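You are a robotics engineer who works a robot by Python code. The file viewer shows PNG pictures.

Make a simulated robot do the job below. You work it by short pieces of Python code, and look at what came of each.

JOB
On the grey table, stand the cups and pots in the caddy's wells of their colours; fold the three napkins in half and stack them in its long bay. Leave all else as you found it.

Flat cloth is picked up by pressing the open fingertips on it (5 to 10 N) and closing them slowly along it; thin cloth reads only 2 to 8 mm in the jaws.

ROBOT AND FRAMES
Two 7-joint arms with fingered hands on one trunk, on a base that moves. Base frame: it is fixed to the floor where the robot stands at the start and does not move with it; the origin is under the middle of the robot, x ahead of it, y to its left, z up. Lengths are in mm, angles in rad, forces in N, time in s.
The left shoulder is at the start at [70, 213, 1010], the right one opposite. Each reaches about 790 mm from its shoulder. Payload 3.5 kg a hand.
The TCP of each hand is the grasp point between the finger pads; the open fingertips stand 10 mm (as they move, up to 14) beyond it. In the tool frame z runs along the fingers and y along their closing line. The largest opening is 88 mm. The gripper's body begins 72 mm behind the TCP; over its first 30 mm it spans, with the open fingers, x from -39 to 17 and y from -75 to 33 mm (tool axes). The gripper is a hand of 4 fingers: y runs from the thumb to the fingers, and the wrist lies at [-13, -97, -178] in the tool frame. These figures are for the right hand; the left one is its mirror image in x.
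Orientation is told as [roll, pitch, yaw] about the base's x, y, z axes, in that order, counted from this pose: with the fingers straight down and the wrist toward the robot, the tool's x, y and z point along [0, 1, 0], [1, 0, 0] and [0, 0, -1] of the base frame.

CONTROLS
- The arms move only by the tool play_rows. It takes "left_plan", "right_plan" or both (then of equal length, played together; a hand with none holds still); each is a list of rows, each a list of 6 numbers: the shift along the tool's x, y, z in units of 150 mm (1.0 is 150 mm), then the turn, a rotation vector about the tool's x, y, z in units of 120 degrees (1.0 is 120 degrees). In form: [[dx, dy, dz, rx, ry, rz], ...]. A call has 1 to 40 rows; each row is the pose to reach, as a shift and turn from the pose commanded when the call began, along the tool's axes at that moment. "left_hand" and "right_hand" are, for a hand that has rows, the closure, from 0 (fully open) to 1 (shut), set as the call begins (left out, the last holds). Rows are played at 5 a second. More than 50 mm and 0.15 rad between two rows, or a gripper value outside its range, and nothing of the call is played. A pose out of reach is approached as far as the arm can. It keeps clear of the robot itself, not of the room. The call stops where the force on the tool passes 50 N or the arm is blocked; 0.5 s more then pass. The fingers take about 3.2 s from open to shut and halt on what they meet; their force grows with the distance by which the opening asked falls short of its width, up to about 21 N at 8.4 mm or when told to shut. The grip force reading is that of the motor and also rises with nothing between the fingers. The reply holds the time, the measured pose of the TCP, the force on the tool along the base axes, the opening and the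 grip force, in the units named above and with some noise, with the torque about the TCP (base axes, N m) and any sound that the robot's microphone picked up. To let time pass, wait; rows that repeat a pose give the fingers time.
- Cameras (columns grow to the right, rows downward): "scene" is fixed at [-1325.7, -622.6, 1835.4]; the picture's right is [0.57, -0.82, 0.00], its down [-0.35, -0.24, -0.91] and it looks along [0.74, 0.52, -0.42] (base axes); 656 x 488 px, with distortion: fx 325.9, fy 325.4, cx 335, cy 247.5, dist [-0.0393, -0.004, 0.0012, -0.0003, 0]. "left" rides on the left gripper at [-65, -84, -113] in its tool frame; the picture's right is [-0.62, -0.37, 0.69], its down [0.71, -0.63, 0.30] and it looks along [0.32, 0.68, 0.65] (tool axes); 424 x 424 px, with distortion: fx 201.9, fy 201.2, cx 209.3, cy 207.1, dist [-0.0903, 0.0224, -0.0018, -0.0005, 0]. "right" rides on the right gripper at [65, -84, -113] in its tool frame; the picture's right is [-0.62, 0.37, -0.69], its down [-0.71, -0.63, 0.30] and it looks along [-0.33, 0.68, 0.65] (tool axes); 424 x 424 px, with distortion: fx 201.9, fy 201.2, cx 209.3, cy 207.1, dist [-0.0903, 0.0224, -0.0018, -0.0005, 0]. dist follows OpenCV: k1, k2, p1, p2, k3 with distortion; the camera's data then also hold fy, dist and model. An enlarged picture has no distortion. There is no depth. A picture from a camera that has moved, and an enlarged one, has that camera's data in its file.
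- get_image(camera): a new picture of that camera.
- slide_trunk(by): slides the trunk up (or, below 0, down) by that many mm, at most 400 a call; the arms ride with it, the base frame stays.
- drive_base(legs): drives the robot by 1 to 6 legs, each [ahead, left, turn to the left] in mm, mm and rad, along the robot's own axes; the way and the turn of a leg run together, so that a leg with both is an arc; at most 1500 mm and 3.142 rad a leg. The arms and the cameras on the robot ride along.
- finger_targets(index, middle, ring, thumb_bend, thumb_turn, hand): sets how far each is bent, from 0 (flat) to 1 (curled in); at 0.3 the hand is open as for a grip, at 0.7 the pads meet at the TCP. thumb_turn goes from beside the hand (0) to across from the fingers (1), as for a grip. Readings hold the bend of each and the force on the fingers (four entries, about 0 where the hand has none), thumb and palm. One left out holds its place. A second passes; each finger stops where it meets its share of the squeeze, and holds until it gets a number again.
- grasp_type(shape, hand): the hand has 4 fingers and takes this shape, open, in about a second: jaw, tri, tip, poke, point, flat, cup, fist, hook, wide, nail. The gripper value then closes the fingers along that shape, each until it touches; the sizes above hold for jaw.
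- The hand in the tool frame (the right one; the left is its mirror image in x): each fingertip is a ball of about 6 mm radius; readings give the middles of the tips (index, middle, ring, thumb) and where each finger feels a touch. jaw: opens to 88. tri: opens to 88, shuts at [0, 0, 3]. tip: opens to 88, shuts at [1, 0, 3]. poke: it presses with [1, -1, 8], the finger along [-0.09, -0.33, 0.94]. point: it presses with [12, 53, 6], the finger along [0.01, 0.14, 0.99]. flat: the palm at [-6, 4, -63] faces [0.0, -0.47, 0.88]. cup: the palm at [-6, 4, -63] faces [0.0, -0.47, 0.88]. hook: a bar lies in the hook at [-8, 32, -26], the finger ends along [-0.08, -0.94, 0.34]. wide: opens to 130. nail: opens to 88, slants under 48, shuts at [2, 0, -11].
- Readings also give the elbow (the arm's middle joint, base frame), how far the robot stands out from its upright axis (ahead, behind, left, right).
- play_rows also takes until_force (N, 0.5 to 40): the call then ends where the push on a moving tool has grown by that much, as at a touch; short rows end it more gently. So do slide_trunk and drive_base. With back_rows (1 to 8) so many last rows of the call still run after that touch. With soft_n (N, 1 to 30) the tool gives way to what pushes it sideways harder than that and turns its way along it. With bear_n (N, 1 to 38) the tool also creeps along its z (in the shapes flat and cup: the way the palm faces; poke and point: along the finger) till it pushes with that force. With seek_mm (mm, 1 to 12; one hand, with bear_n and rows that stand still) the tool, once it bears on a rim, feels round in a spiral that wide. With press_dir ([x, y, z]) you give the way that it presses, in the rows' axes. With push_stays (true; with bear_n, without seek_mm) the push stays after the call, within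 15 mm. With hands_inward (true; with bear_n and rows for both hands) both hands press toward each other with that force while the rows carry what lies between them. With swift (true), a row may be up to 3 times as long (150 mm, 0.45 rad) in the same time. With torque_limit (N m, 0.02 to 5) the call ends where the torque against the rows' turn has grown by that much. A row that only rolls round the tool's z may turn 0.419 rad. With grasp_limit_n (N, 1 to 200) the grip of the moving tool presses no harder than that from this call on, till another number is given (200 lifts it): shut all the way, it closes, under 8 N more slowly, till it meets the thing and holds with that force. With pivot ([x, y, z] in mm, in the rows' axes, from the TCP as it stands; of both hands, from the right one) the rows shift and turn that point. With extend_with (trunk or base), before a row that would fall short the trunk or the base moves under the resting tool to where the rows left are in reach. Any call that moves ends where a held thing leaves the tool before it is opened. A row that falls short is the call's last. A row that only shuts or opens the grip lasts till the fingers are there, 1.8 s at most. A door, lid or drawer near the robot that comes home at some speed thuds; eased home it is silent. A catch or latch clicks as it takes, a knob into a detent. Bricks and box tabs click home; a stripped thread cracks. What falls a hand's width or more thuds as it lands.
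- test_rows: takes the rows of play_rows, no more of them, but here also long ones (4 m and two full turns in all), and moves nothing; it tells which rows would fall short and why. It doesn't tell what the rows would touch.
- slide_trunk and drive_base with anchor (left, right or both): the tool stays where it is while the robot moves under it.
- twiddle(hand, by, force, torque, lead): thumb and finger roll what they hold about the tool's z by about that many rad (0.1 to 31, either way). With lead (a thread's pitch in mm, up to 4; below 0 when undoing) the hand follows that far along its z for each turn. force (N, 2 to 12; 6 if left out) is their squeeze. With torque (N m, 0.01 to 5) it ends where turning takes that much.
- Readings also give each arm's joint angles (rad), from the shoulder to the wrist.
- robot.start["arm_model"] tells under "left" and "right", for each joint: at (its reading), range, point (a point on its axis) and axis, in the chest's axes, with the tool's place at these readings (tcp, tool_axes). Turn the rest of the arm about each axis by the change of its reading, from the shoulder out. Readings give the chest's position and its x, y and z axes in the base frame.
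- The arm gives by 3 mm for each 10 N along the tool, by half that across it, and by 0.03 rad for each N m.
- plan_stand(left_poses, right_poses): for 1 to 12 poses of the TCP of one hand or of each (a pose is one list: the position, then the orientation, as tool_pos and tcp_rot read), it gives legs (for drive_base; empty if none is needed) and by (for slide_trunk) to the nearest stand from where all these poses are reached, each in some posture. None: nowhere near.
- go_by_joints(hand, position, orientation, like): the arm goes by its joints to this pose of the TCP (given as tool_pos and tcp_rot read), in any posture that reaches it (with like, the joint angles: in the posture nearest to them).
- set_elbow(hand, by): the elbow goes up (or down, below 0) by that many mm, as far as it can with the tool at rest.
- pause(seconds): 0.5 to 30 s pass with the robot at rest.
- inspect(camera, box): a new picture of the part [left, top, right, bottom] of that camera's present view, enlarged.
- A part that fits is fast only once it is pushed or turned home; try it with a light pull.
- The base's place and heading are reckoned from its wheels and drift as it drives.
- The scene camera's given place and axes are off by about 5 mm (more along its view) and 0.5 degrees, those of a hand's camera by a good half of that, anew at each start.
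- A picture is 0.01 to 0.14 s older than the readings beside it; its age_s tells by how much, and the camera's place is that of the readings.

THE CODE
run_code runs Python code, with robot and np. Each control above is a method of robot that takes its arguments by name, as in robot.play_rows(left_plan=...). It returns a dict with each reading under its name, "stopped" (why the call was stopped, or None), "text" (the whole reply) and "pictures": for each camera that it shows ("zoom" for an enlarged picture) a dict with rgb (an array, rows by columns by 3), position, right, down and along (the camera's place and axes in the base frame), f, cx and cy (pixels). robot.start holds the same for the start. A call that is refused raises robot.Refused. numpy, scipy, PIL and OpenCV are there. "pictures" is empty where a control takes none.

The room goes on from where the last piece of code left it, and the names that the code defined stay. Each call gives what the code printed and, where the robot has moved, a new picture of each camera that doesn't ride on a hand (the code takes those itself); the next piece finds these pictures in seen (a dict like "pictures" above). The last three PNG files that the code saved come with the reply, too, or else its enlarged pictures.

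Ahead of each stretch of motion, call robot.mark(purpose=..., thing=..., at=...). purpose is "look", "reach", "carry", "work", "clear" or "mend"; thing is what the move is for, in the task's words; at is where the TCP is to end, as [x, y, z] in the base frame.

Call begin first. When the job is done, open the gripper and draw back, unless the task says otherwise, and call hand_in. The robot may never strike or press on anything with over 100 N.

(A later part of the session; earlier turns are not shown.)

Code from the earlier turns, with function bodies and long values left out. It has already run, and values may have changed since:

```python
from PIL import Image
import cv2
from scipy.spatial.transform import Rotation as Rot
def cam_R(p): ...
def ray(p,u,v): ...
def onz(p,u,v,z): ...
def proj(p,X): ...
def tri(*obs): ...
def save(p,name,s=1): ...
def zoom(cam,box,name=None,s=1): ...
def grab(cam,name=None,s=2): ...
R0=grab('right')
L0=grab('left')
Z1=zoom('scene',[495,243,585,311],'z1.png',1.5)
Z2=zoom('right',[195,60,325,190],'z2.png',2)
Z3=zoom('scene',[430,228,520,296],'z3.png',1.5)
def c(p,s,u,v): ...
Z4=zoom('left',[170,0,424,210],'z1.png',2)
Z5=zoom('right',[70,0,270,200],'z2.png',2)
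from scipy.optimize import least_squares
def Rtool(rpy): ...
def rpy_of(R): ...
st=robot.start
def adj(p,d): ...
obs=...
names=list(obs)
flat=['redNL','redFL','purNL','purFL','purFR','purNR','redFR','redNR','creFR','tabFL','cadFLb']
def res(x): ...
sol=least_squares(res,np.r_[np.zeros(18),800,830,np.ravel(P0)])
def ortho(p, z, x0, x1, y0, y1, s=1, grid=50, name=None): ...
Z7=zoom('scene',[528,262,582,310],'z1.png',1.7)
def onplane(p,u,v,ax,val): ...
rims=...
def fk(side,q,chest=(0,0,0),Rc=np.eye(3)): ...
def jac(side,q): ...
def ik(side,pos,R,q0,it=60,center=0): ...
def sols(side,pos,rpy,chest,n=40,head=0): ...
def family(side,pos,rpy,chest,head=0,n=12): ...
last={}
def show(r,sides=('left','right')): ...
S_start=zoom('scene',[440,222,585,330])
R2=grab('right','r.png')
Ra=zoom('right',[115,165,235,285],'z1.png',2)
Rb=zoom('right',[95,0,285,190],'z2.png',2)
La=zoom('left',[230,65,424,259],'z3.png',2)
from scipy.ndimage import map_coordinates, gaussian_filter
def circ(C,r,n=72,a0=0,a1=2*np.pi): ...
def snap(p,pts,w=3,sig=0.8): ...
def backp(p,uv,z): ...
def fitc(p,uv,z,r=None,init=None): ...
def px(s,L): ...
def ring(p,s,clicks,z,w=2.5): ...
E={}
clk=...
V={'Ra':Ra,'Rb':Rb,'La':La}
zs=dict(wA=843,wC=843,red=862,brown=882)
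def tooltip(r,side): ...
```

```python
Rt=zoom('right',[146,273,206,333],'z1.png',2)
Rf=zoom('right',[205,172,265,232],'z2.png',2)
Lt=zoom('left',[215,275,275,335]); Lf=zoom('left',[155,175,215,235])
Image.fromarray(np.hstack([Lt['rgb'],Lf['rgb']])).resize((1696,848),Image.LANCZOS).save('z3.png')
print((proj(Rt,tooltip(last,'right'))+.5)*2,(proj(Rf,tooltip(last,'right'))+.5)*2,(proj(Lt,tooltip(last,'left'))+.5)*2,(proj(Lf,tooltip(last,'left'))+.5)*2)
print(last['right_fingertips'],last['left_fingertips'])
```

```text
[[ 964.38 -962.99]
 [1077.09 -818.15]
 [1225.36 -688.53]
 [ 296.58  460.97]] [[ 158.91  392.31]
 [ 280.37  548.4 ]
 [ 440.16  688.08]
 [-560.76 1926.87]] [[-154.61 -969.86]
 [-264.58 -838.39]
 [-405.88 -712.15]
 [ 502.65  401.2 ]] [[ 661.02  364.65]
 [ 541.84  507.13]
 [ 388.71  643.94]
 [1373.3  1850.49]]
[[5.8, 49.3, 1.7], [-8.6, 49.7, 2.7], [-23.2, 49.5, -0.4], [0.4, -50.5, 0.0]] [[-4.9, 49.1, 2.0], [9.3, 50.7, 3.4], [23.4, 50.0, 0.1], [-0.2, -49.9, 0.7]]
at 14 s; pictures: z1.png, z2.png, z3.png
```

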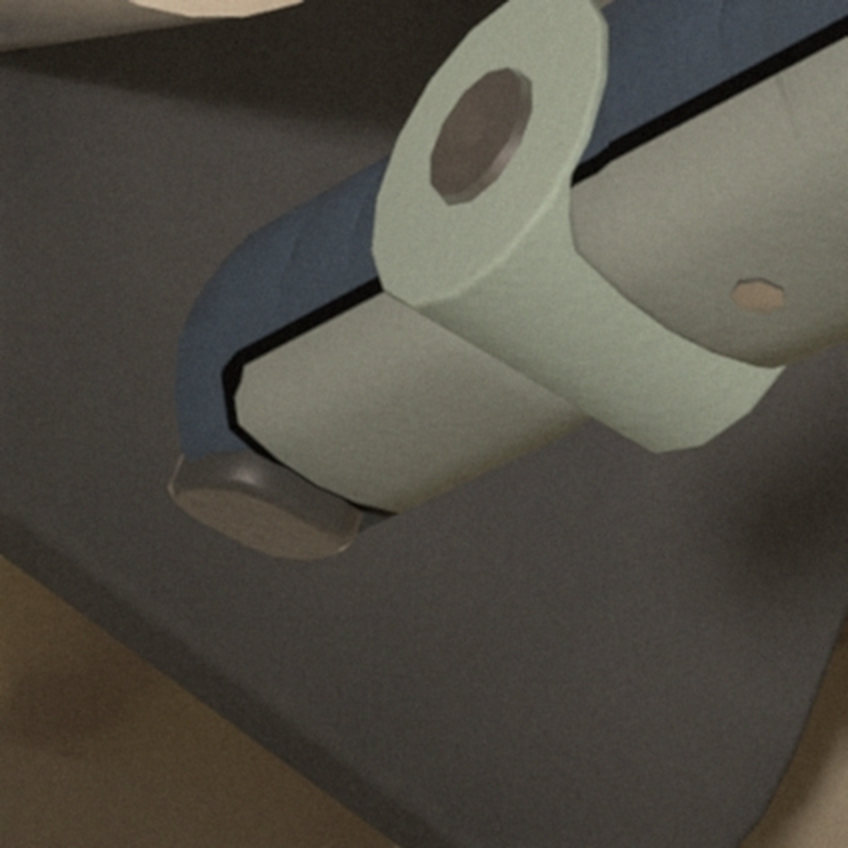

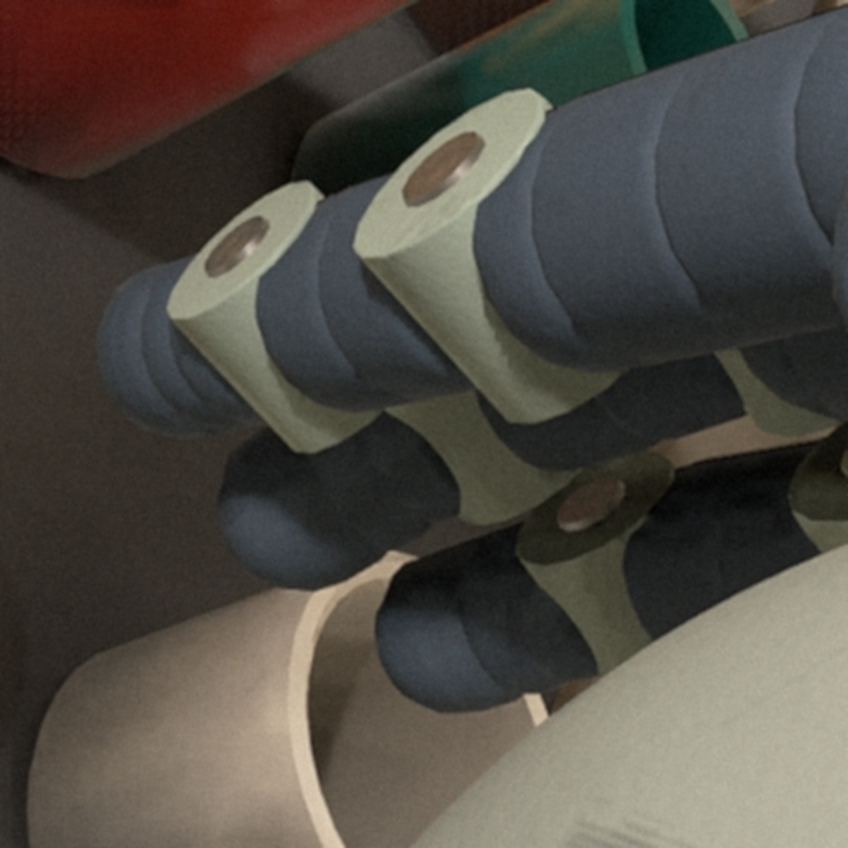

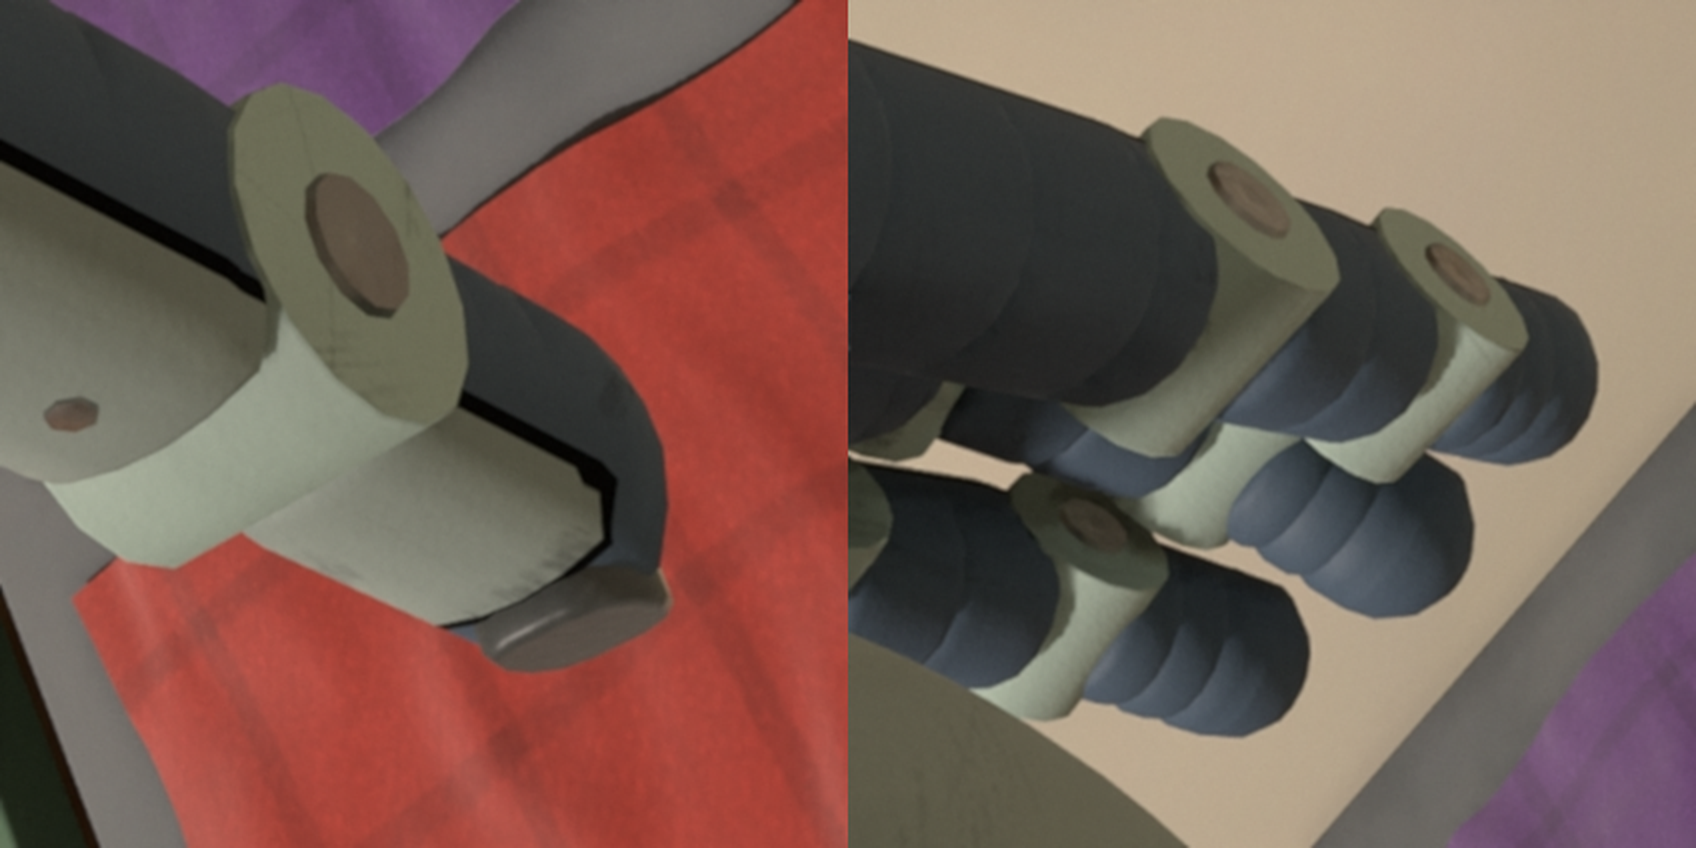

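```python
def pose_of(r,side): return np.array(r[side+'_tool_pos'],float),Rtool(r[side+'_tcp_rot'])
CAMT={'right':np.array([65,-84,-113.]),'left':np.array([-65,-84,-113.])}
# camera axes in the tool frame, from the start pictures
CAMR={s:cam_R(p)@pose_of(st,s)[1] for s,p in (('right',R0),('left',L0))}
def toolR_from_pic(p,side):
    M=cam_R(p).T@CAMR[side]; U,_,Vt=np.linalg.svd(M); return U@Vt
def corr(p,side,m,dp=np.zeros(6),odo=np.zeros(3)):
    """m: mount error in tool frame (mm, mrad); dp: pose error of the tool (base axes); odo: x,y,mrad"""
    Rt_=toolR_from_pic(p,side); pos=np.array(p['position'],float); tcp=pos-Rt_@CAMT[side]
    Rm=cv2.Rodrigues(Rt_@m[3:6]/1000)[0]; Rp=cv2.Rodrigues(np.array(dp[3:6])/1000.)[0]; Ro=cv2.Rodrigues(np.array([0,0,odo[2]/1000.]))[0]
    q=dict(p); pos=pos+Rt_@m[:3]; pos=tcp+dp[:3]+Rp@(pos-tcp); q['position']=Ro@pos+np.r_[odo[:2],0]
    for k in ('right','down','along'): q[k]=Ro@Rp@Rm@np.array(p[k])
    return q
class BA:
    def __init__(s): s.views={}; s.pts=[]; s.edges=[]; s.tips=[]; s.P={}; s.pri={}
    def par(s,n,v,sig=None):
        if n not in s.P: s.P[n]=np.array(v,float)
        if sig is not None: s.pri[n]=(np.array(v,float),np.array(sig,float))
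    def view(s,n,p,side,grp,odo=None,sig=(2.5,2.5,2.5,4,4,4)):
        s.views[n]=(p,side,grp,odo)
        if side!='scene' and 'g'+grp not in s.P: s.par('g'+grp,np.zeros(6),sig)
    def cam(s,n,P=None,tool=False):
        P=P or s.P; p,side,grp,odo=s.views[n]
        if side=='scene': d=P['scene'].copy(); d[3:]/=1000; q=adj(p,d)
        else: q=corr(p,side,P['m'+side],np.zeros(6) if tool else P['g'+grp])
        if odo and not tool:
            o=P[odo]; Ro=cv2.Rodrigues(np.array([0,0,o[2]/1000.]))[0]; q['position']=Ro@q['position']+np.r_[o[:2],0]
            for k in ('right','down','along'): q[k]=Ro@q[k]
        return q
    def circle(s,n,P=None):
        P=P or s.P; return s.cdef(n,P)
    def res(s,P):
        A={n:s.cam(n,P) for n in s.views}; out=[]
        for v,n,uv,sg in s.pts: out.append((proj(A[v],P['p'+n])[0]-uv)/sg)
        for v,n,e,sg in s.edges:
            C,r=s.cdef(n,P); X=backp(A[v],e,C[2])[:,:2]; d=X-C[:2]; X2=C[:2]+d*(r/np.linalg.norm(d,axis=1))[:,None]
            t=np.c_[-d[:,1],d[:,0]]/np.linalg.norm(d,axis=1)[:,None]
            u0=proj(A[v],np.c_[X2,np.full(len(e),C[2])]); u1=proj(A[v],np.c_[X2+t*.1,np.full(len(e),C[2])])-u0; u1/=np.linalg.norm(u1,axis=1)[:,None]
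            out.append(((e-u0)[:,0]*u1[:,1]-(e-u0)[:,1]*u1[:,0])/sg)
        for v,X,uv,sg in s.tips: out.append((proj(s.cam(v,P,True),X)[0]-uv)/sg)
        for n,(v,sg) in s.pri.items(): out.append((P[n]-v)/sg)
        out.append(s.extra(P)); return np.concatenate(out)
    def solve(s,free=None):
        ks=free or list(s.P); sz=np.cumsum([0]+[len(s.P[k]) for k in ks])
        def un(x):
            P=dict(s.P); P.update({k:x[sz[i]:sz[i+1]] for i,k in enumerate(ks)}); return P
        r=least_squares(lambda x:s.res(un(x)),np.concatenate([s.P[k] for k in ks]),loss='soft_l1',f_scale=1.5,max_nfev=30,x_scale='jac'); s.P=un(r.x); print('cost',round(r.cost,1),len(r.fun))
        J=r.jac; sd=np.sqrt(np.diag(np.linalg.pinv(J.T@J))); s.sd={k:sd[sz[i]:sz[i+1]] for i,k in enumerate(ks)}
B=BA()
B.par('scene',np.zeros(6),[5,5,5,9,9,9]); B.par('mright',np.zeros(6),[3,3,3,5,5,5]); B.par('mleft',np.zeros(6),[3,3,3,5,5,5]); B.par('o0',np.zeros(3),[10,10,10])
for n,p in (('Z1',Z1),('Z3',Z3),('Z7',Z7)): B.view(n,p,'scene','', 'o0')
B.view('Z2',Z2,'right','r0','o0',(3,3,3,5,5,5)); B.view('Z5',Z5,'right','r0','o0'); B.view('Z4',Z4,'left','l0','o0',(3,3,3,5,5,5))
B.view('Ra',Ra,'right','r2',sig=(.5,.5,.5,4,4,4))
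for n,p in (('Rb',Rb),('Rt',Rt),('Rf',Rf)): B.view(n,p,'right','r2')
for n,p in (('La',La),('Lt',Lt),('Lf',Lf)): B.view(n,p,'left','l2',sig=(3,3,3,5,5,5))
SC=dict(Z1=1.5,Z3=1.5,Z7=1.7,Z2=2,Z4=2,Z5=2,Ra=2,Rb=2,La=2)
obs2={k:dict(v) for k,v in obs.items() if k[0] not in 'wb'}
obs2['cadBLt'].update(Rb=(443,73),La=(19,483)); obs2['cadBRt'].update(Rb=(712,513),La=(298,153)); obs2['creFR'].update(Rb=(341,543),La=(591,558)); obs2['purFR'].update(Rb=(320,30),La=(23,568)); obs2['purNR'].update(La=(203,813))
obs2['cadFLt']=dict(Rb=(51,38),La=(277,763)); obs2['cadFRt']=dict(La=(785,313))
P0=dict(zip(names,sol.x[20:].reshape(-1,3))); P0['cadFLt']=[856,-445,827]; P0['cadFRt']=[856,-743,827]
for n,o in obs2.items():
    B.par('p'+n,P0[n])
    for v,uv in o.items(): B.pts.append((v,n,px(SC[v],uv),1.2))
for n,uv in dict(w1=(135,258),w2=(257,287),w3=(384,319),b1=(177,224),b2=(333,263),b3=(496,302)).items():
    B.par('p'+n,P0[n]); B.pts.append(('Z1',n,px(1.5,uv),1.5)); B.pts.append(('Z2',n,px(2,obs[n]['Z2']),1.5))
B.par('pw4',[892,-699,827]); B.par('zt',[803]); B.par('zw',[827]); B.par('hw',[40]); B.par('rw',[24.2]); B.par('rwell',[25.4,28.2,22.2,18.2])
B.par('wA',[633,-731]);B.par('wC',[718,-721]);B.par('wB',[672,-803]);B.par('wD',[748,-812]);B.par('red',[825,-735,60,20]);B.par('teal',[855,-795,58,17]);B.par('brown',[925,-790,78,26.5])
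def cdef(n,P):
    foot=n.endswith('_f'); n=n.replace('_f','')
    if n in('wA','wB','wC','wD'): return np.r_[P[n],P['zt']+(0.7 if foot else P['hw'])],P['rw'][0]
    if n in('red','teal','brown'): return np.r_[P[n][:2],P['zt']+(0.7 if foot else P[n][2])],P[n][3]
    return P['p'+n],P['rwell'][0 if n[0]=='w' else int(n[1])]
B.cdef=cdef
def extra(P):
    o=[(P['p'+n][2]-P['zt'][0]-(0 if n in('tabFL','cadFLb') else 2))/2.5 for n in flat]
    o+=[(P['p'+n][2]-P['zw'][0])/.2 for n in ('w1','w2','w3','w4','b1','b2','b3','cadFLt','cadFRt')]
    o+=[(P['pcadBLt'][2]-P['pcadBRt'][2])/.3]
    return np.array(o)
B.extra=extra
for (v,n),e in E.items():
    if n in('red','brown'): e=px(2,clk[(v,n)]); B.edges.append((v,n,e,1.5))
    else: B.edges.append((v,n,e[::5],0.6))
B.edges+=[('Ra','wA_f',px(2,[(63,640),(75,700),(120,757),(180,778),(80,572),(120,520)]),1.2),('Ra','wC_f',px(2,[(305,265),(322,325),(370,377),(420,393),(318,215)]),1.2),('Rb','red_f',px(2,[(465,765),(473,795),(492,818),(510,823),(470,748)]),1.2),
 ('Ra','wB',px(2,[(692,542),(640,572),(612,645),(618,700),(750,572)]),1.5),('Ra','wB_f',px(2,[(477,685),(487,630),(515,592),(485,735)]),1.5),('Ra','wD',px(2,[(778,385),(790,345),(830,320),(785,440),(812,492)]),1.5),('Ra','wD_f',px(2,[(651,450),(662,395),(690,370),(662,500),(700,545)]),1.5)]
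for k,v in rims.items(): B.edges.append(('Z7',k,px(1.7,v),2))
B.edges+=[('Z7','wA_f',px(1.7,[(400,699),(301,635),(330,676),(450,693)]),2),('Z7','wB_f',px(1.7,[(660,711),(600,695),(705,708)]),2),('Z7','teal_f',px(1.7,[(635,443),(600,432),(586,408)]),2),('Z7','brown_f',px(1.7,[(551,318),(570,345),(598,358)]),2),('Rb','teal',px(2,[(682,759),(671,772),(702,772)]),2)]
tr=tooltip(last,'right'); tl=tooltip(last,'left')
B.tips=[('Rf',tr[0],px(2,(182,352)),5),('Rf',tr[1],px(2,(304,505)),5),('Rf',tr[2],px(2,(460,630)),6),('Rt',tr[3],px(2,(320,392)),10),('Lf',tl[0],px(2,(667,378)),5),('Lf',tl[1],px(2,(542,533)),5),('Lf',tl[2],px(2,(377,655)),6),('Lt',tl[3],px(2,(523,478)),12)]
import time; t0=time.time(); B.solve(); print(time.time()-t0)
for k,v in B.P.items(): print(k,v,'  sd',B.sd[k])
```

```text
cost 40.4 514
14.31072735786438
scene [ 1.44 -0.84  0.7   2.28 -8.19 -4.36]   sd [4.77 4.5  4.09 2.3  1.69 2.63]
mright [-0.95 -2.64  0.54  5.26  0.5  -0.96]   sd [0.88 1.04 1.09 3.19 2.88 3.41]
mleft [ 0.78  3.51  2.36 -3.29 -2.8  -2.01]   sd [0.99 1.1  1.18 3.82 3.76 3.64]
o0 [-0.07  2.29  6.99]   sd [4.21 3.7  4.3 ]
gr0 [-2.46  0.59 -1.08 -0.8   0.39  4.23]   sd [2.62 2.31 1.85 3.26 3.36 4.  ]
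gl0 [ 1.76 -0.08  1.33 -0.78 -0.19 -0.72]   sd [2.72 2.48 2.42 4.13 3.92 4.05]
gr2 [-0.08 -0.01  0.01  0.78  1.67 -0.97]   sd [0.5  0.49 0.49 2.86 3.06 3.42]
gl2 [ 3.91 -0.02 -1.04 -1.32 -2.87  2.65]   sd [2.24 1.76 1.89 3.96 4.31 4.14]
predNL [ 592.94 -128.5   803.69]   sd [3.72 2.35 2.41]
predFL [ 846.37 -132.46  804.28]   sd [5.26 2.27 2.41]
ppurNL [ 870.86 -133.9   804.83]   sd [5.48 2.33 2.45]
ppurFL [1129.72 -136.33  803.57]   sd [7.34 3.03 2.63]
ppurFR [1122.46 -387.15  803.72]   sd [3.71 2.31 1.97]
ppurNR [ 871.01 -381.82  803.67]   sd [2.63 1.75 2.02]
predFR [ 842.22 -382.47  803.46]   sd [4.23 2.05 2.21]
predNR [ 592.93 -378.82  804.04]   sd [4.78 1.55 2.86]
ptabFL [1163.77 -110.69  801.73]   sd [7.67 3.23 2.66]
pcadBLt [1160.58 -436.85  834.07]   sd [3.87 2.35 1.9 ]
pcadBRt [1163.06 -733.71  834.06]   sd [3.85 2.32 1.91]
pcadFLb [ 860.6  -438.05  801.97]   sd [3.94 1.87 2.06]
pcreFR [ 841.59 -616.5   803.48]   sd [2.15 1.28 1.88]
pcadFLt [ 857.81 -438.36  826.01]   sd [2.55 1.83 1.59]
pcadFRt [ 861.09 -737.03  825.96]   sd [2.21 1.63 1.59]
pw1 [ 895.23 -481.37  825.9 ]   sd [2.15 1.42 1.58]
pw2 [ 895.75 -551.52  825.95]   sd [2.07 1.32 1.58]
pw3 [ 896.23 -621.73  825.97]   sd [2.03 1.28 1.58]
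pb1 [ 959.96 -495.92  825.9 ]   sd [2.36 1.57 1.59]
pb2 [ 960.58 -586.28  825.95]   sd [2.28 1.48 1.59]
pb3 [ 961.14 -676.6   825.99]   sd [2.28 1.49 1.59]
pw4 [ 896.92 -691.95  825.98]   sd [2.05 1.32 1.58]
zt [801.9]   sd [1.61]
zw [825.96]   sd [1.58]
hw [41.04]   sd [0.35]
rw [24.21]   sd [0.12]
rwell [25.2  28.09 22.06 18.1 ]   sd [0.12 0.19 0.17 0.16]
wA [ 629.12 -732.13]   sd [1.22 0.93]
wC [ 712.97 -721.46]   sd [1.43 0.95]
wB [ 670.38 -803.44]   sd [1.42 1.16]
wD [ 746.48 -811.87]   sd [1.63 1.26]
red [ 823.63 -735.83   56.9    21.04]   sd [2.14 1.3  0.93 0.57]
teal [ 853.87 -794.77   58.9    16.96]   sd [2.85 1.53 1.29 0.63]
brown [ 925.2  -790.07   83.72   26.77]   sd [2.24 1.59 0.93 0.41]
at 14 s; pictures: none, as the robot has not moved
```

```python
from scipy.spatial.transform import Slerp
def path(side,wps,round_=25):
    p0,Rm0=pose_of(last,side); P=[p0]+[np.array(w[0],float) for w in wps]; Rs=[Rm0]
    for w in wps: Rs.append(Rs[-1] if w[1] is None else (Rtool(w[1]) if np.ndim(w[1])==1 else w[1]))
    Rq=Rot.from_matrix(Rs); L=[0]
    for i in range(1,len(P)): L.append(L[-1]+max(np.linalg.norm(P[i]-P[i-1]),(Rq[i]*Rq[i-1].inv()).magnitude()*330,1e-3))
    L=np.array(L); P=np.array(P); sl=Slerp(L,Rq); lin=lambda s:np.array([np.interp(s,L,P[:,k]) for k in range(3)])
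    def at(s):
        s=min(max(s,0),L[-1]); w=min(round_,s,L[-1]-s)
        return np.mean([lin(s+d) for d in np.linspace(-w,w,9)],0), sl(s).as_matrix()
    return at,L[-1]
def rows_of(side,poses):
    p0,Rm0=pose_of(last,side)
    return [[float(v) for v in np.r_[Rm0.T@(p-p0)/150,Rot.from_matrix(Rm0.T@Rm).as_rotvec()/np.radians(120)]] for p,Rm in poses]
def prof(n,e=0.25):
    t=(np.arange(200)+.5)/200; v=np.minimum(1,0.25+0.75*np.minimum(t,1-t)/e); s=np.r_[0,np.cumsum(v)]/v.sum(); return np.interp(np.arange(1,n+1)/n,np.linspace(0,1,201),s)
def plan(left=None,right=None,step=42,round_=25,hold=0,n=None):
    ps={s:path(s,w,round_) for s,w in (('left',left),('right',right)) if w}
    n=n or max(2,int(np.ceil(max(v[1] for v in ps.values())/step/0.8)))
    return {s+'_plan':rows_of(s,[at(u*Ln) for u in list(prof(n))+[1]*hold]) for s,(at,Ln) in ps.items()}
def move(left=None,right=None,step=42,round_=25,hold=0,n=None,test=False,**kw):
    pl=plan(left,right,step,round_,hold,n); t=robot.test_rows(**pl)
    if test or 'fall short' in t['text'] and 'would fall short' in t['text']:
        print('TEST:',t['text'][:700])
        if test or not kw.pop('force',False): return None
    kw.pop('force',None)
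    r=robot.play_rows(**pl,**kw); return show(r,[s for s,w in (('left',left),('right',right)) if w])
move(left=[((880,-260,990),(0,0,-0.9))],right=[((629,-731,872),(0,0,0))],test=True)
robot.mark(purpose='reach',thing='white cup',at=[629,-731,838])
r=show(robot.grasp_type(shape='tri',hand='right'),['right']); print(r['right_fingertips'],r['right_bend'])
r=move(left=[((880,-260,990),(0,0,-0.9))],right=[((629,-731,872),(0,0,0))],right_hand=0.2)
if r:
    print(r['right_fingertips'],r['right_bend'])
    R3=grab('right','r.png'); L3=grab('left','l.png'); R3z=zoom('right',[120,170,270,320],'z1.png',2)
```

```text
TEST: every row is in reach
left fingertips at the last pose, as now bent (base frame): [[905.0, -301.0, 989.0], [917.0, -293.0, 988.0], [928.0, -284.0, 991.0], [848.0, -220.0, 990.0]]
right fingertips at the last pose, as now bent (base frame): [[678.0, -726.0, 870.0], [679.0, -740.0, 869.0], [679.0, -754.0, 872.0], [579.0, -731.0, 871.0]]
t 14.9 stopped: None base [256.6, -377.8, 0.0] chest [260.2, -379.1, 1229.5]
  right [619.9, -727.3, 920.1] [0.0, 0.002, 0.003] F [0.3, 0.5, 0.1] gap 86.4 gf 0.1 ff [0.0, 0.1, 0.0, 0.0, 0.1, 0.0] 
     q [2.227, 0.396, -0.679, 2.353, -0.841, 0.574, -0.953] elb [551.1, -720.0, 1374.0]
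[[7.1, 49.0, 1.9], [-7.0, 49.9, 2.8], [-21.0, -6.4, -41.1], [0.4, -50.5, 0.0]] [0.31, 0.3, 0.91, 0.3, 0.97]
t 17.9 stopped: None base [256.6, -377.8, 0.0] chest [261.0, -377.8, 1229.5]
  left [879.4, -259.0, 990.7] [-0.003, -0.004, -0.897] F [-0.2, 0.0, -0.3] gap 87.6 gf 0.1 ff [0.0, 0.1, 0.1, 0.0, 0.1, 0.0] 
     q [1.993, 0.36, 0.585, 1.309, 0.119, -0.41, -1.143] elb [593.0, -75.0, 1322.8]
  right [629.8, -730.2, 872.3] [0.0, 0.0, 0.003] F [0.1, 0.1, 0.0] gap 70.1 gf 0.1 ff [0.1, 0.0, 0.1, 0.0, 0.1, 0.0] 
     q [2.049, 0.461, -0.557, 2.215, -0.82, 0.642, -0.93] elb [567.2, -733.9, 1326.2]
[[6.9, 40.8, 3.5], [-8.0, 40.9, 3.1], [-21.1, -5.8, -46.1], [-0.9, -42.8, 2.3]] [0.38, 0.38, 0.95, 0.38, 0.98]
at 18 s; pictures: scene, r.png, l.png, z1.png
```

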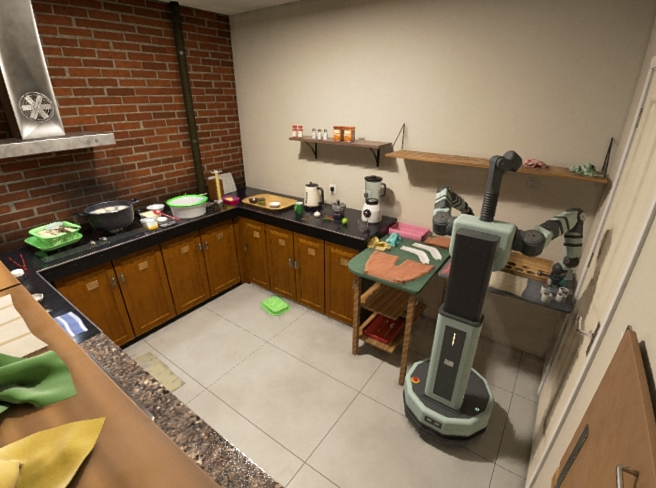

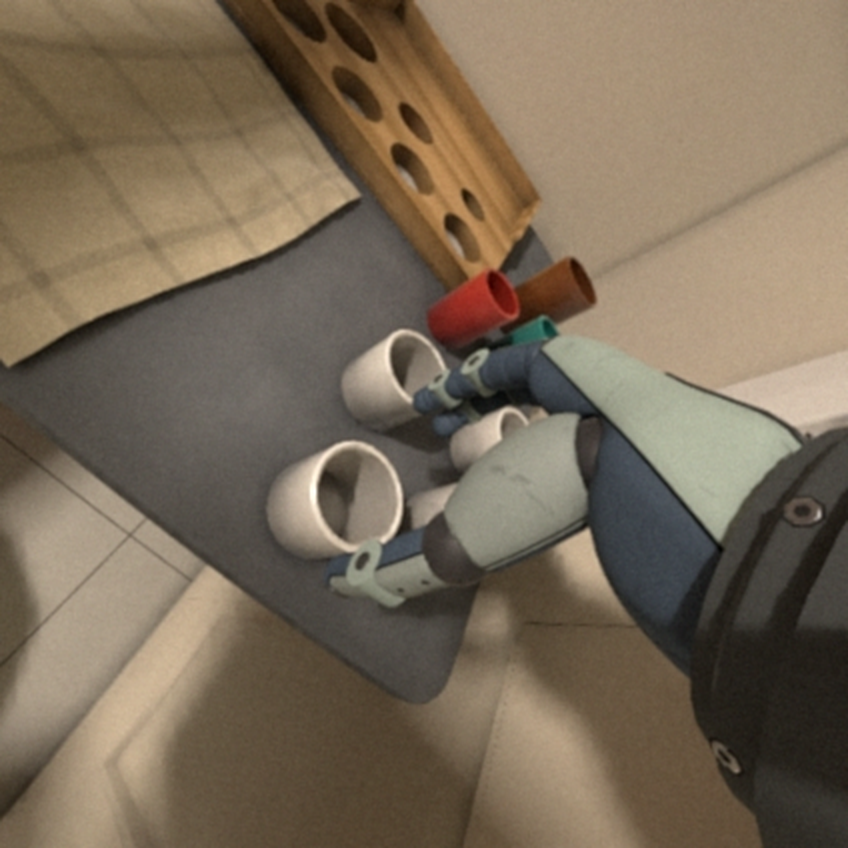

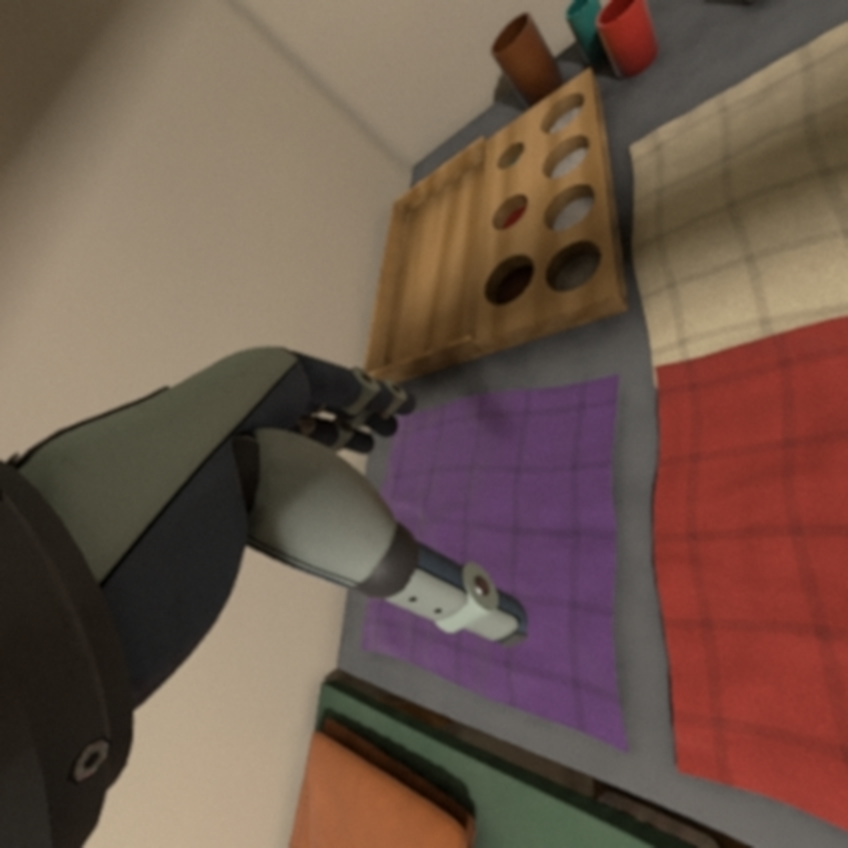

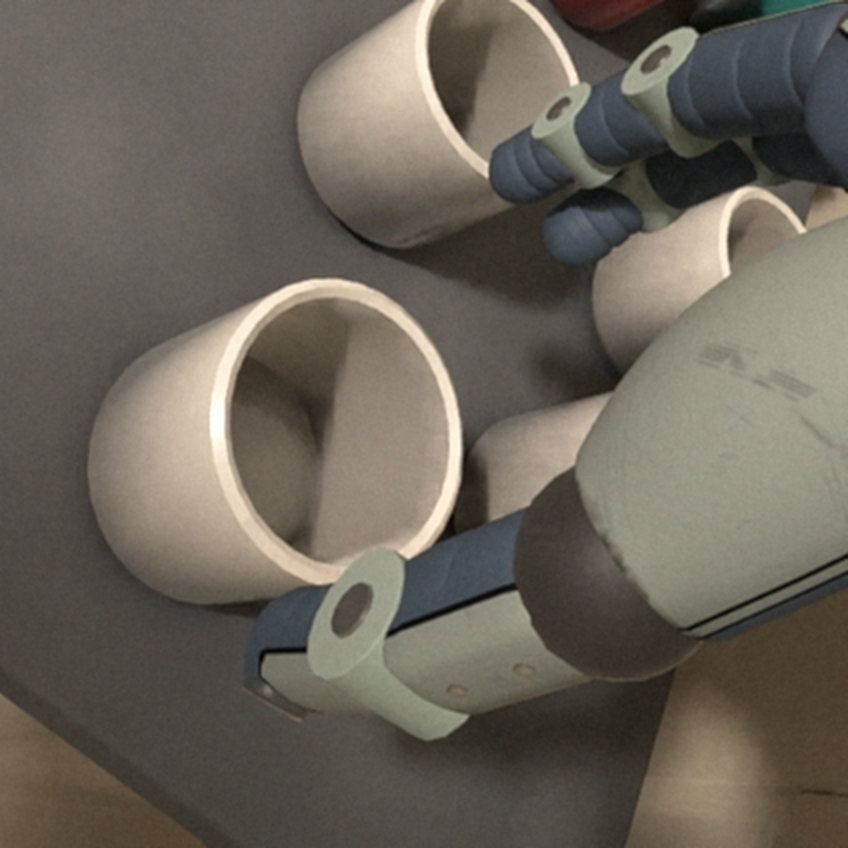

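```python
def cc(p,side): return corr(p,side,B.P['m'+side])
def pxres(p,e,C,r):
    X=backp(p,e,C[2])[:,:2]; d=X-C[:2]; n=np.linalg.norm(d,axis=1)[:,None]; X2=C[:2]+d*r/n; t=np.c_[-d[:,1],d[:,0]]/n
    u0=proj(p,np.c_[X2,np.full(len(e),C[2])]); u1=proj(p,np.c_[X2+t*.1,np.full(len(e),C[2])])-u0; u1/=np.linalg.norm(u1,axis=1)[:,None]
    return (e-u0)[:,0]*u1[:,1]-(e-u0)[:,1]*u1[:,0]
def overlay(p,items,name,s=2):
    im=np.array(Image.fromarray(p['rgb']).resize((int(p['rgb'].shape[1]*s),int(p['rgb'].shape[0]*s)),Image.LANCZOS))
    for it,col in items:
        uv=proj(p,it) if np.shape(it)[1]==3 else it
        for u,v in (uv+.5)*s-.5: cv2.circle(im,(int(round(u)),int(round(v))),1,col,-1)
    if name: Image.fromarray(im).save(name)
    return im
def locate(p,C0,r,ws=(5,2.5,1.5),freez=True,mask=None):
    C=np.array(C0,float)
    for w in ws:
        X=circ(C,r,120); e,g=snap(p,proj(p,X),w)
        if mask is not None: k=mask(e); e,g=e[k],g[k]
        f=(lambda x:pxres(p,e,x,r)) if freez else (lambda x:pxres(p,e,np.r_[x,C[2]],r))
        s=least_squares(f,C if freez else C[:2],loss='cauchy',f_scale=max(0.3,w/6)); C=s.x if freez else np.r_[s.x,C[2]]
    k=np.abs(s.fun)<0.6
    return C,e[k],k.sum()
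RW=24.21
q3=cc(R3z,'right')
e,C,r,m=ring(q3,2,[(325,279),(463,440),(211,420),(310,583),(250,315),(420,330)],843); print(C,r,m)
C,e,n=locate(q3,C,RW,(1.5,1.5)); print(C,n)
print(fitc(q3,px(2,[(88,470),(100,530),(140,580),(200,603),(105,400),(140,357)]),802.6))
e2,C2,r2,m2=ring(cc(Ra,'right'),2,clk[('Ra','wA')],843); print(C2,r2)
for z in (840,843,846): print(z,fitc(q3,e,z)[:2],fitc(cc(Ra,'right'),e2,z)[:2])
print((proj(q3,tooltip(last,'right'))+.5)*2)
```

```text
[ 629.61 -731.66  843.  ] 24.150496040211745 0.07987178090803937
[ 629.79 -731.79  842.69] 98
(array([ 629.49, -731.74,  802.6 ]), np.float64(23.920474270455205), np.float64(0.07502795939081963))
[ 629.35 -732.11  843.  ] 24.237639828414835
840 (array([ 631.43, -733.03,  840.  ]), np.float64(24.671676644029358)) (array([ 630.86, -733.19,  840.  ]), np.float64(24.621670459718526))
843 (array([ 629.6 , -731.66,  843.  ]), np.float64(24.16012270547161)) (array([ 629.35, -732.11,  843.  ]), np.float64(24.237639828523672))
846 (array([ 627.78, -730.28,  846.  ]), np.float64(23.64856495965499)) (array([ 627.84, -731.03,  846.  ]), np.float64(23.85361069116388))
[[523.6  177.7 ]
 [579.42 240.03]
 [827.89 465.36]
 [308.84 668.64]]
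at 18 s; pictures: none, as the robot has not moved
```

```python
def grip(side,val,n=1,**kw):
    r=robot.play_rows(**{side+'_plan':[[0]*6]*n,side+'_hand':val},**kw); show(r,[side]); print('     tips',r[side+'_fingertips']); return r
move(right=[((629.6,-731.1,835.5),(0,0,0))],step=15,right_hand=0.28)
r=grip('right',1.0,1,grasp_limit_n=10)
print(r['text'])
G1=zoom('right',[130,170,270,310],'z1.png',2)
```

```text
t 19.9 stopped: None base [256.6, -377.8, 0.0] chest [261.1, -377.7, 1229.5]
  right [629.9, -732.2, 835.4] [0.0, 0.0, 0.005] F [0.3, 0.5, 0.5] gap 65.3 gf 0.1 ff [0.0, 0.0, 0.0, 0.0, 0.0, 0.0] 
     q [1.908, 0.504, -0.471, 2.114, -0.819, 0.684, -0.93] elb [574.1, -743.0, 1288.8]
t 21.8 stopped: None base [256.6, -377.8, 0.0] chest [261.1, -377.8, 1229.5]
  right [629.5, -732.4, 835.3] [0.0, 0.0, 0.003] F [-0.2, 0.1, 0.1] gap 39.6 gf 9.9 ff [5.0, 4.6, 0.0, 0.1, 9.4, 0.0] 
     q [1.908, 0.504, -0.471, 2.114, -0.819, 0.686, -0.932] elb [574.0, -743.0, 1288.3]
     tips [[6.7, 23.8, 3.5], [-8.3, 22.7, 2.9], [-20.8, -6.0, -50.0], [-0.1, -30.6, 2.5]]
clock: 21.8
left_tool_pos: [879.5, -259.0, 990.6]
left_tcp_rot: [-0.003, -0.004, -0.897]
left_contact_force: [-0.1, -0.1, -0.1]
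left_mean force: [-0.14, -0.06, -0.28]
left_ft_torque: [0.0, -0.01, 0.01]
left_finger_gap: 87.6
left_gripper_force: 0.0
left_shape: jaw
left_bend: [0.3, 0.3, 0.3, 0.3, 0.97]
left_finger forces: [0.0, 0.0, 0.0, 0.0, 0.1, 0.0]
left_fingertips: [[-4.9, 49.1, 2.0], [9.3, 50.7, 3.4], [23.4, 50.0, 0.1], [-0.2, -49.9, 0.7]]
left_joint angles: [1.993, 0.36, 0.585, 1.309, 0.119, -0.41, -1.143]
left_elbow: [593.0, -75.0, 1322.8]
right_tool_pos: [629.5, -732.4, 835.3]
right_tcp_rot: [0.0, 0.0, 0.003]
right_contact_force: [-0.2, 0.1, 0.1]
right_mean force: [-0.11, 0.18, 0.35]
right_ft_torque: [-0.01, -0.01, -0.01]
right_finger_gap: 39.6
right_gripper_force: 9.9
right_shape: tri
right_bend: [0.54, 0.55, 0.98, 0.5, 1.0]
right_finger forces: [5.0, 4.6, 0.0, 0.1, 9.4, 0.0]
right_fingertips: [[6.7, 23.8, 3.5], [-8.3, 22.7, 2.9], [-20.8, -6.0, -50.0], [-0.1, -30.6, 2.5]]
right_touch: [[7.1, 20.0, 2.8], [-6.3, 18.5, 2.6], -, [1.4, -26.9, 1.9]]
right_joint angles: [1.908, 0.504, -0.471, 2.114, -0.819, 0.686, -0.932]
right_elbow: [574.0, -743.0, 1288.3]
right joints allow a turn about the tool's z of: [0.349, -3.491]
trunk travel left (down, up): [-793.0, 47.0]
robot x, y, heading: [256.6, -377.8, 0.0]
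stands out: [680.0, 260.0, 380.0, 470.0]
chest position: [261.1, -377.8, 1229.5]
chest axes: [[1.0, 0.0013, -0.0035], [-0.0013, 1.0, 0.0007], [0.0036, -0.0007, 1.0]]
at 22 s; pictures: scene, z1.png
```

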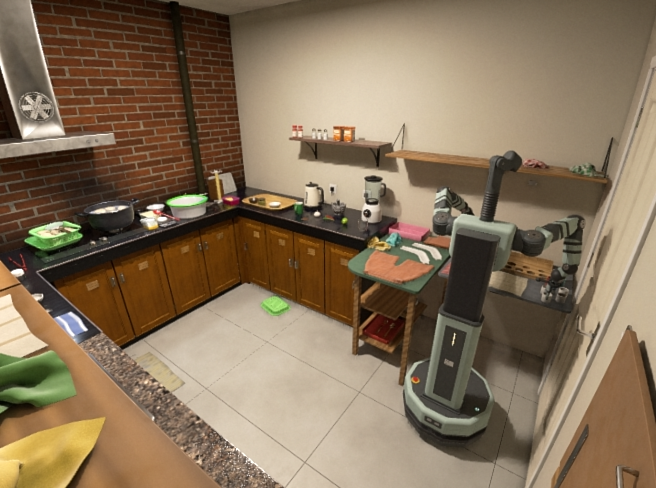

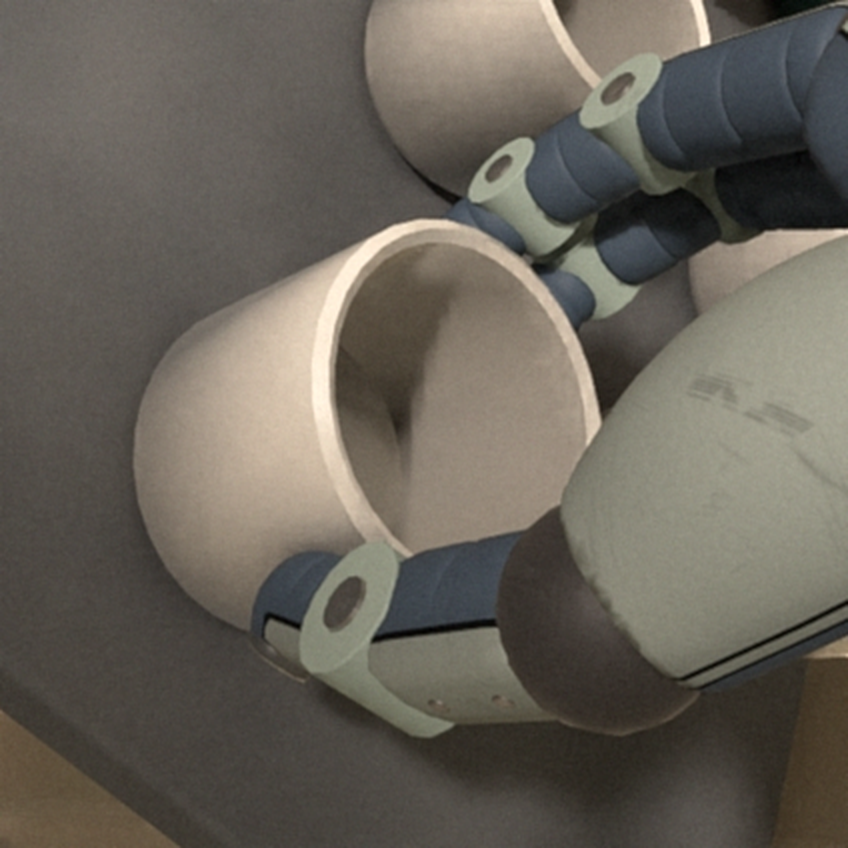

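```python
def cyl_pts(x,r,h,n=120,rf=None):
    Rm=cv2.Rodrigues(np.array([x[3],x[4],0.]))[0]
    top=circ((0,0,0),r,n)@Rm.T+x[:3]; bot=circ((0,0,-h+0.8),rf or r-0.2,n)@Rm.T+x[:3]; return top,bot,Rm
def d2curve(e,uv):
    a=uv; b=np.roll(uv,-1,0); m=(a+b)/2; i=np.argmin(((e[:,None]-m[None])**2).sum(2),1); t=b[i]-a[i]; t/=np.linalg.norm(t,axis=1)[:,None]
    return (e-a[i])[:,0]*t[:,1]-(e-a[i])[:,1]*t[:,0]
def fitcyl(p,x0,r,h,ws=(6,3,1.5,1.5),mask=None,tilt_sig=0.03,zsig=5):
    x=np.array(x0,float)
    for w in ws:
        top,bot,Rm=cyl_pts(x,r,h); ut,ub=proj(p,top),proj(p,bot)
        cb=bot.mean(0); vis=((bot-cb)@(np.array(p['position'])-cb))/r/np.linalg.norm((np.array(p['position'])-cb)[:2])>0.25
        et,gt=snap(p,ut,w); eb,gb=snap(p,ub,w)
        i=np.argmin(((eb[:,None]-ub[None])**2).sum(2),1); eb=eb[vis[i]]
        if mask is not None: et=et[mask(et)]; eb=eb[mask(eb)]
        def f(y):
            t,b,_=cyl_pts(y,r,h); return np.r_[d2curve(et,proj(p,t)),d2curve(eb,proj(p,b)),(y[3:]-x0[3:])/tilt_sig,(y[2]-x0[2])/zsig]
        s=least_squares(f,x,loss='cauchy',f_scale=max(.3,w/6),x_scale=[1,1,1,.02,.02]); x=s.x
    kt=np.abs(s.fun[:len(et)])<.6; kb=np.abs(s.fun[len(et):-3])<.6
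    top,bot,Rm=cyl_pts(x,r,h)
    return x,x[:3]+Rm@[0,0,-h],et[kt],eb[kb]
HW=41.0
g=cc(G1,'right')
e,C,r_,m=ring(g,2,[(420,219),(312,385),(350,258),(335,480),(540,275),(597,400)],843,1.5); print(C,r_)
x,foot,et,eb=fitcyl(g,np.r_[C,0,0],RW,HW,(2,1.5,1.5)); print(x[:3],x[3:]*1000,foot,len(et),len(eb))
p0,Rm0=pose_of(last,'right'); print('in tool',Rm0.T@(x[:3]-p0),Rm0.T@(foot-p0))
inhand=(Rm0.T@(x[:3]-p0),Rm0.T@(foot-p0))
overlay(g,[(et,(0,255,0)),(eb,(255,0,0))],'z1.png');
W={k:B.P['p'+k].copy() for k in ('w1','w2','w3','w4','b1','b2','b3')}
tgt=W['w4']+[0,0,5]-Rtool((0,0,0))@inhand[1]; print(tgt)
robot.mark(purpose='carry',thing='white cup to a white well',at=[float(v) for v in tgt-[0,0,23]])
move(right=[((630,-731,895),(0,0,0)),((720,-672,902),None),((tgt[0],tgt[1],900),None),(tgt,None)],step=40,hold=1)
H1=zoom('right',[110,150,270,310],'z2.png',2); H1f=grab('right'); H1l=zoom('left',[245,15,315,85],'z3.png',2)
```

```text
[ 628.13 -731.61  843.  ] 24.299438826713484
[ 627.52 -731.25  843.77] [-6.74  6.35] [ 627.26 -731.53  802.78] 88 45
in tool [ 1.15 -1.98 -8.47] [ 0.88 -2.24 32.52]
[ 899.16 -692.83  863.5 ]
t 24.9 stopped: None base [256.6, -377.8, 0.0] chest [262.4, -377.1, 1229.4]
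  right [899.7, -693.3, 863.7] [0.0, 0.0, -0.003] F [0.4, 0.5, -0.3] gap 39.4 gf 10.2 ff [5.2, 4.6, 0.0, 0.0, 9.5, 0.0] 
     q [1.789, 0.152, -0.251, 1.18, -0.29, 0.054, -0.044] elb [617.1, -640.8, 1264.9]
at 25 s; pictures: scene, z1.png, z2.png, z3.png
```

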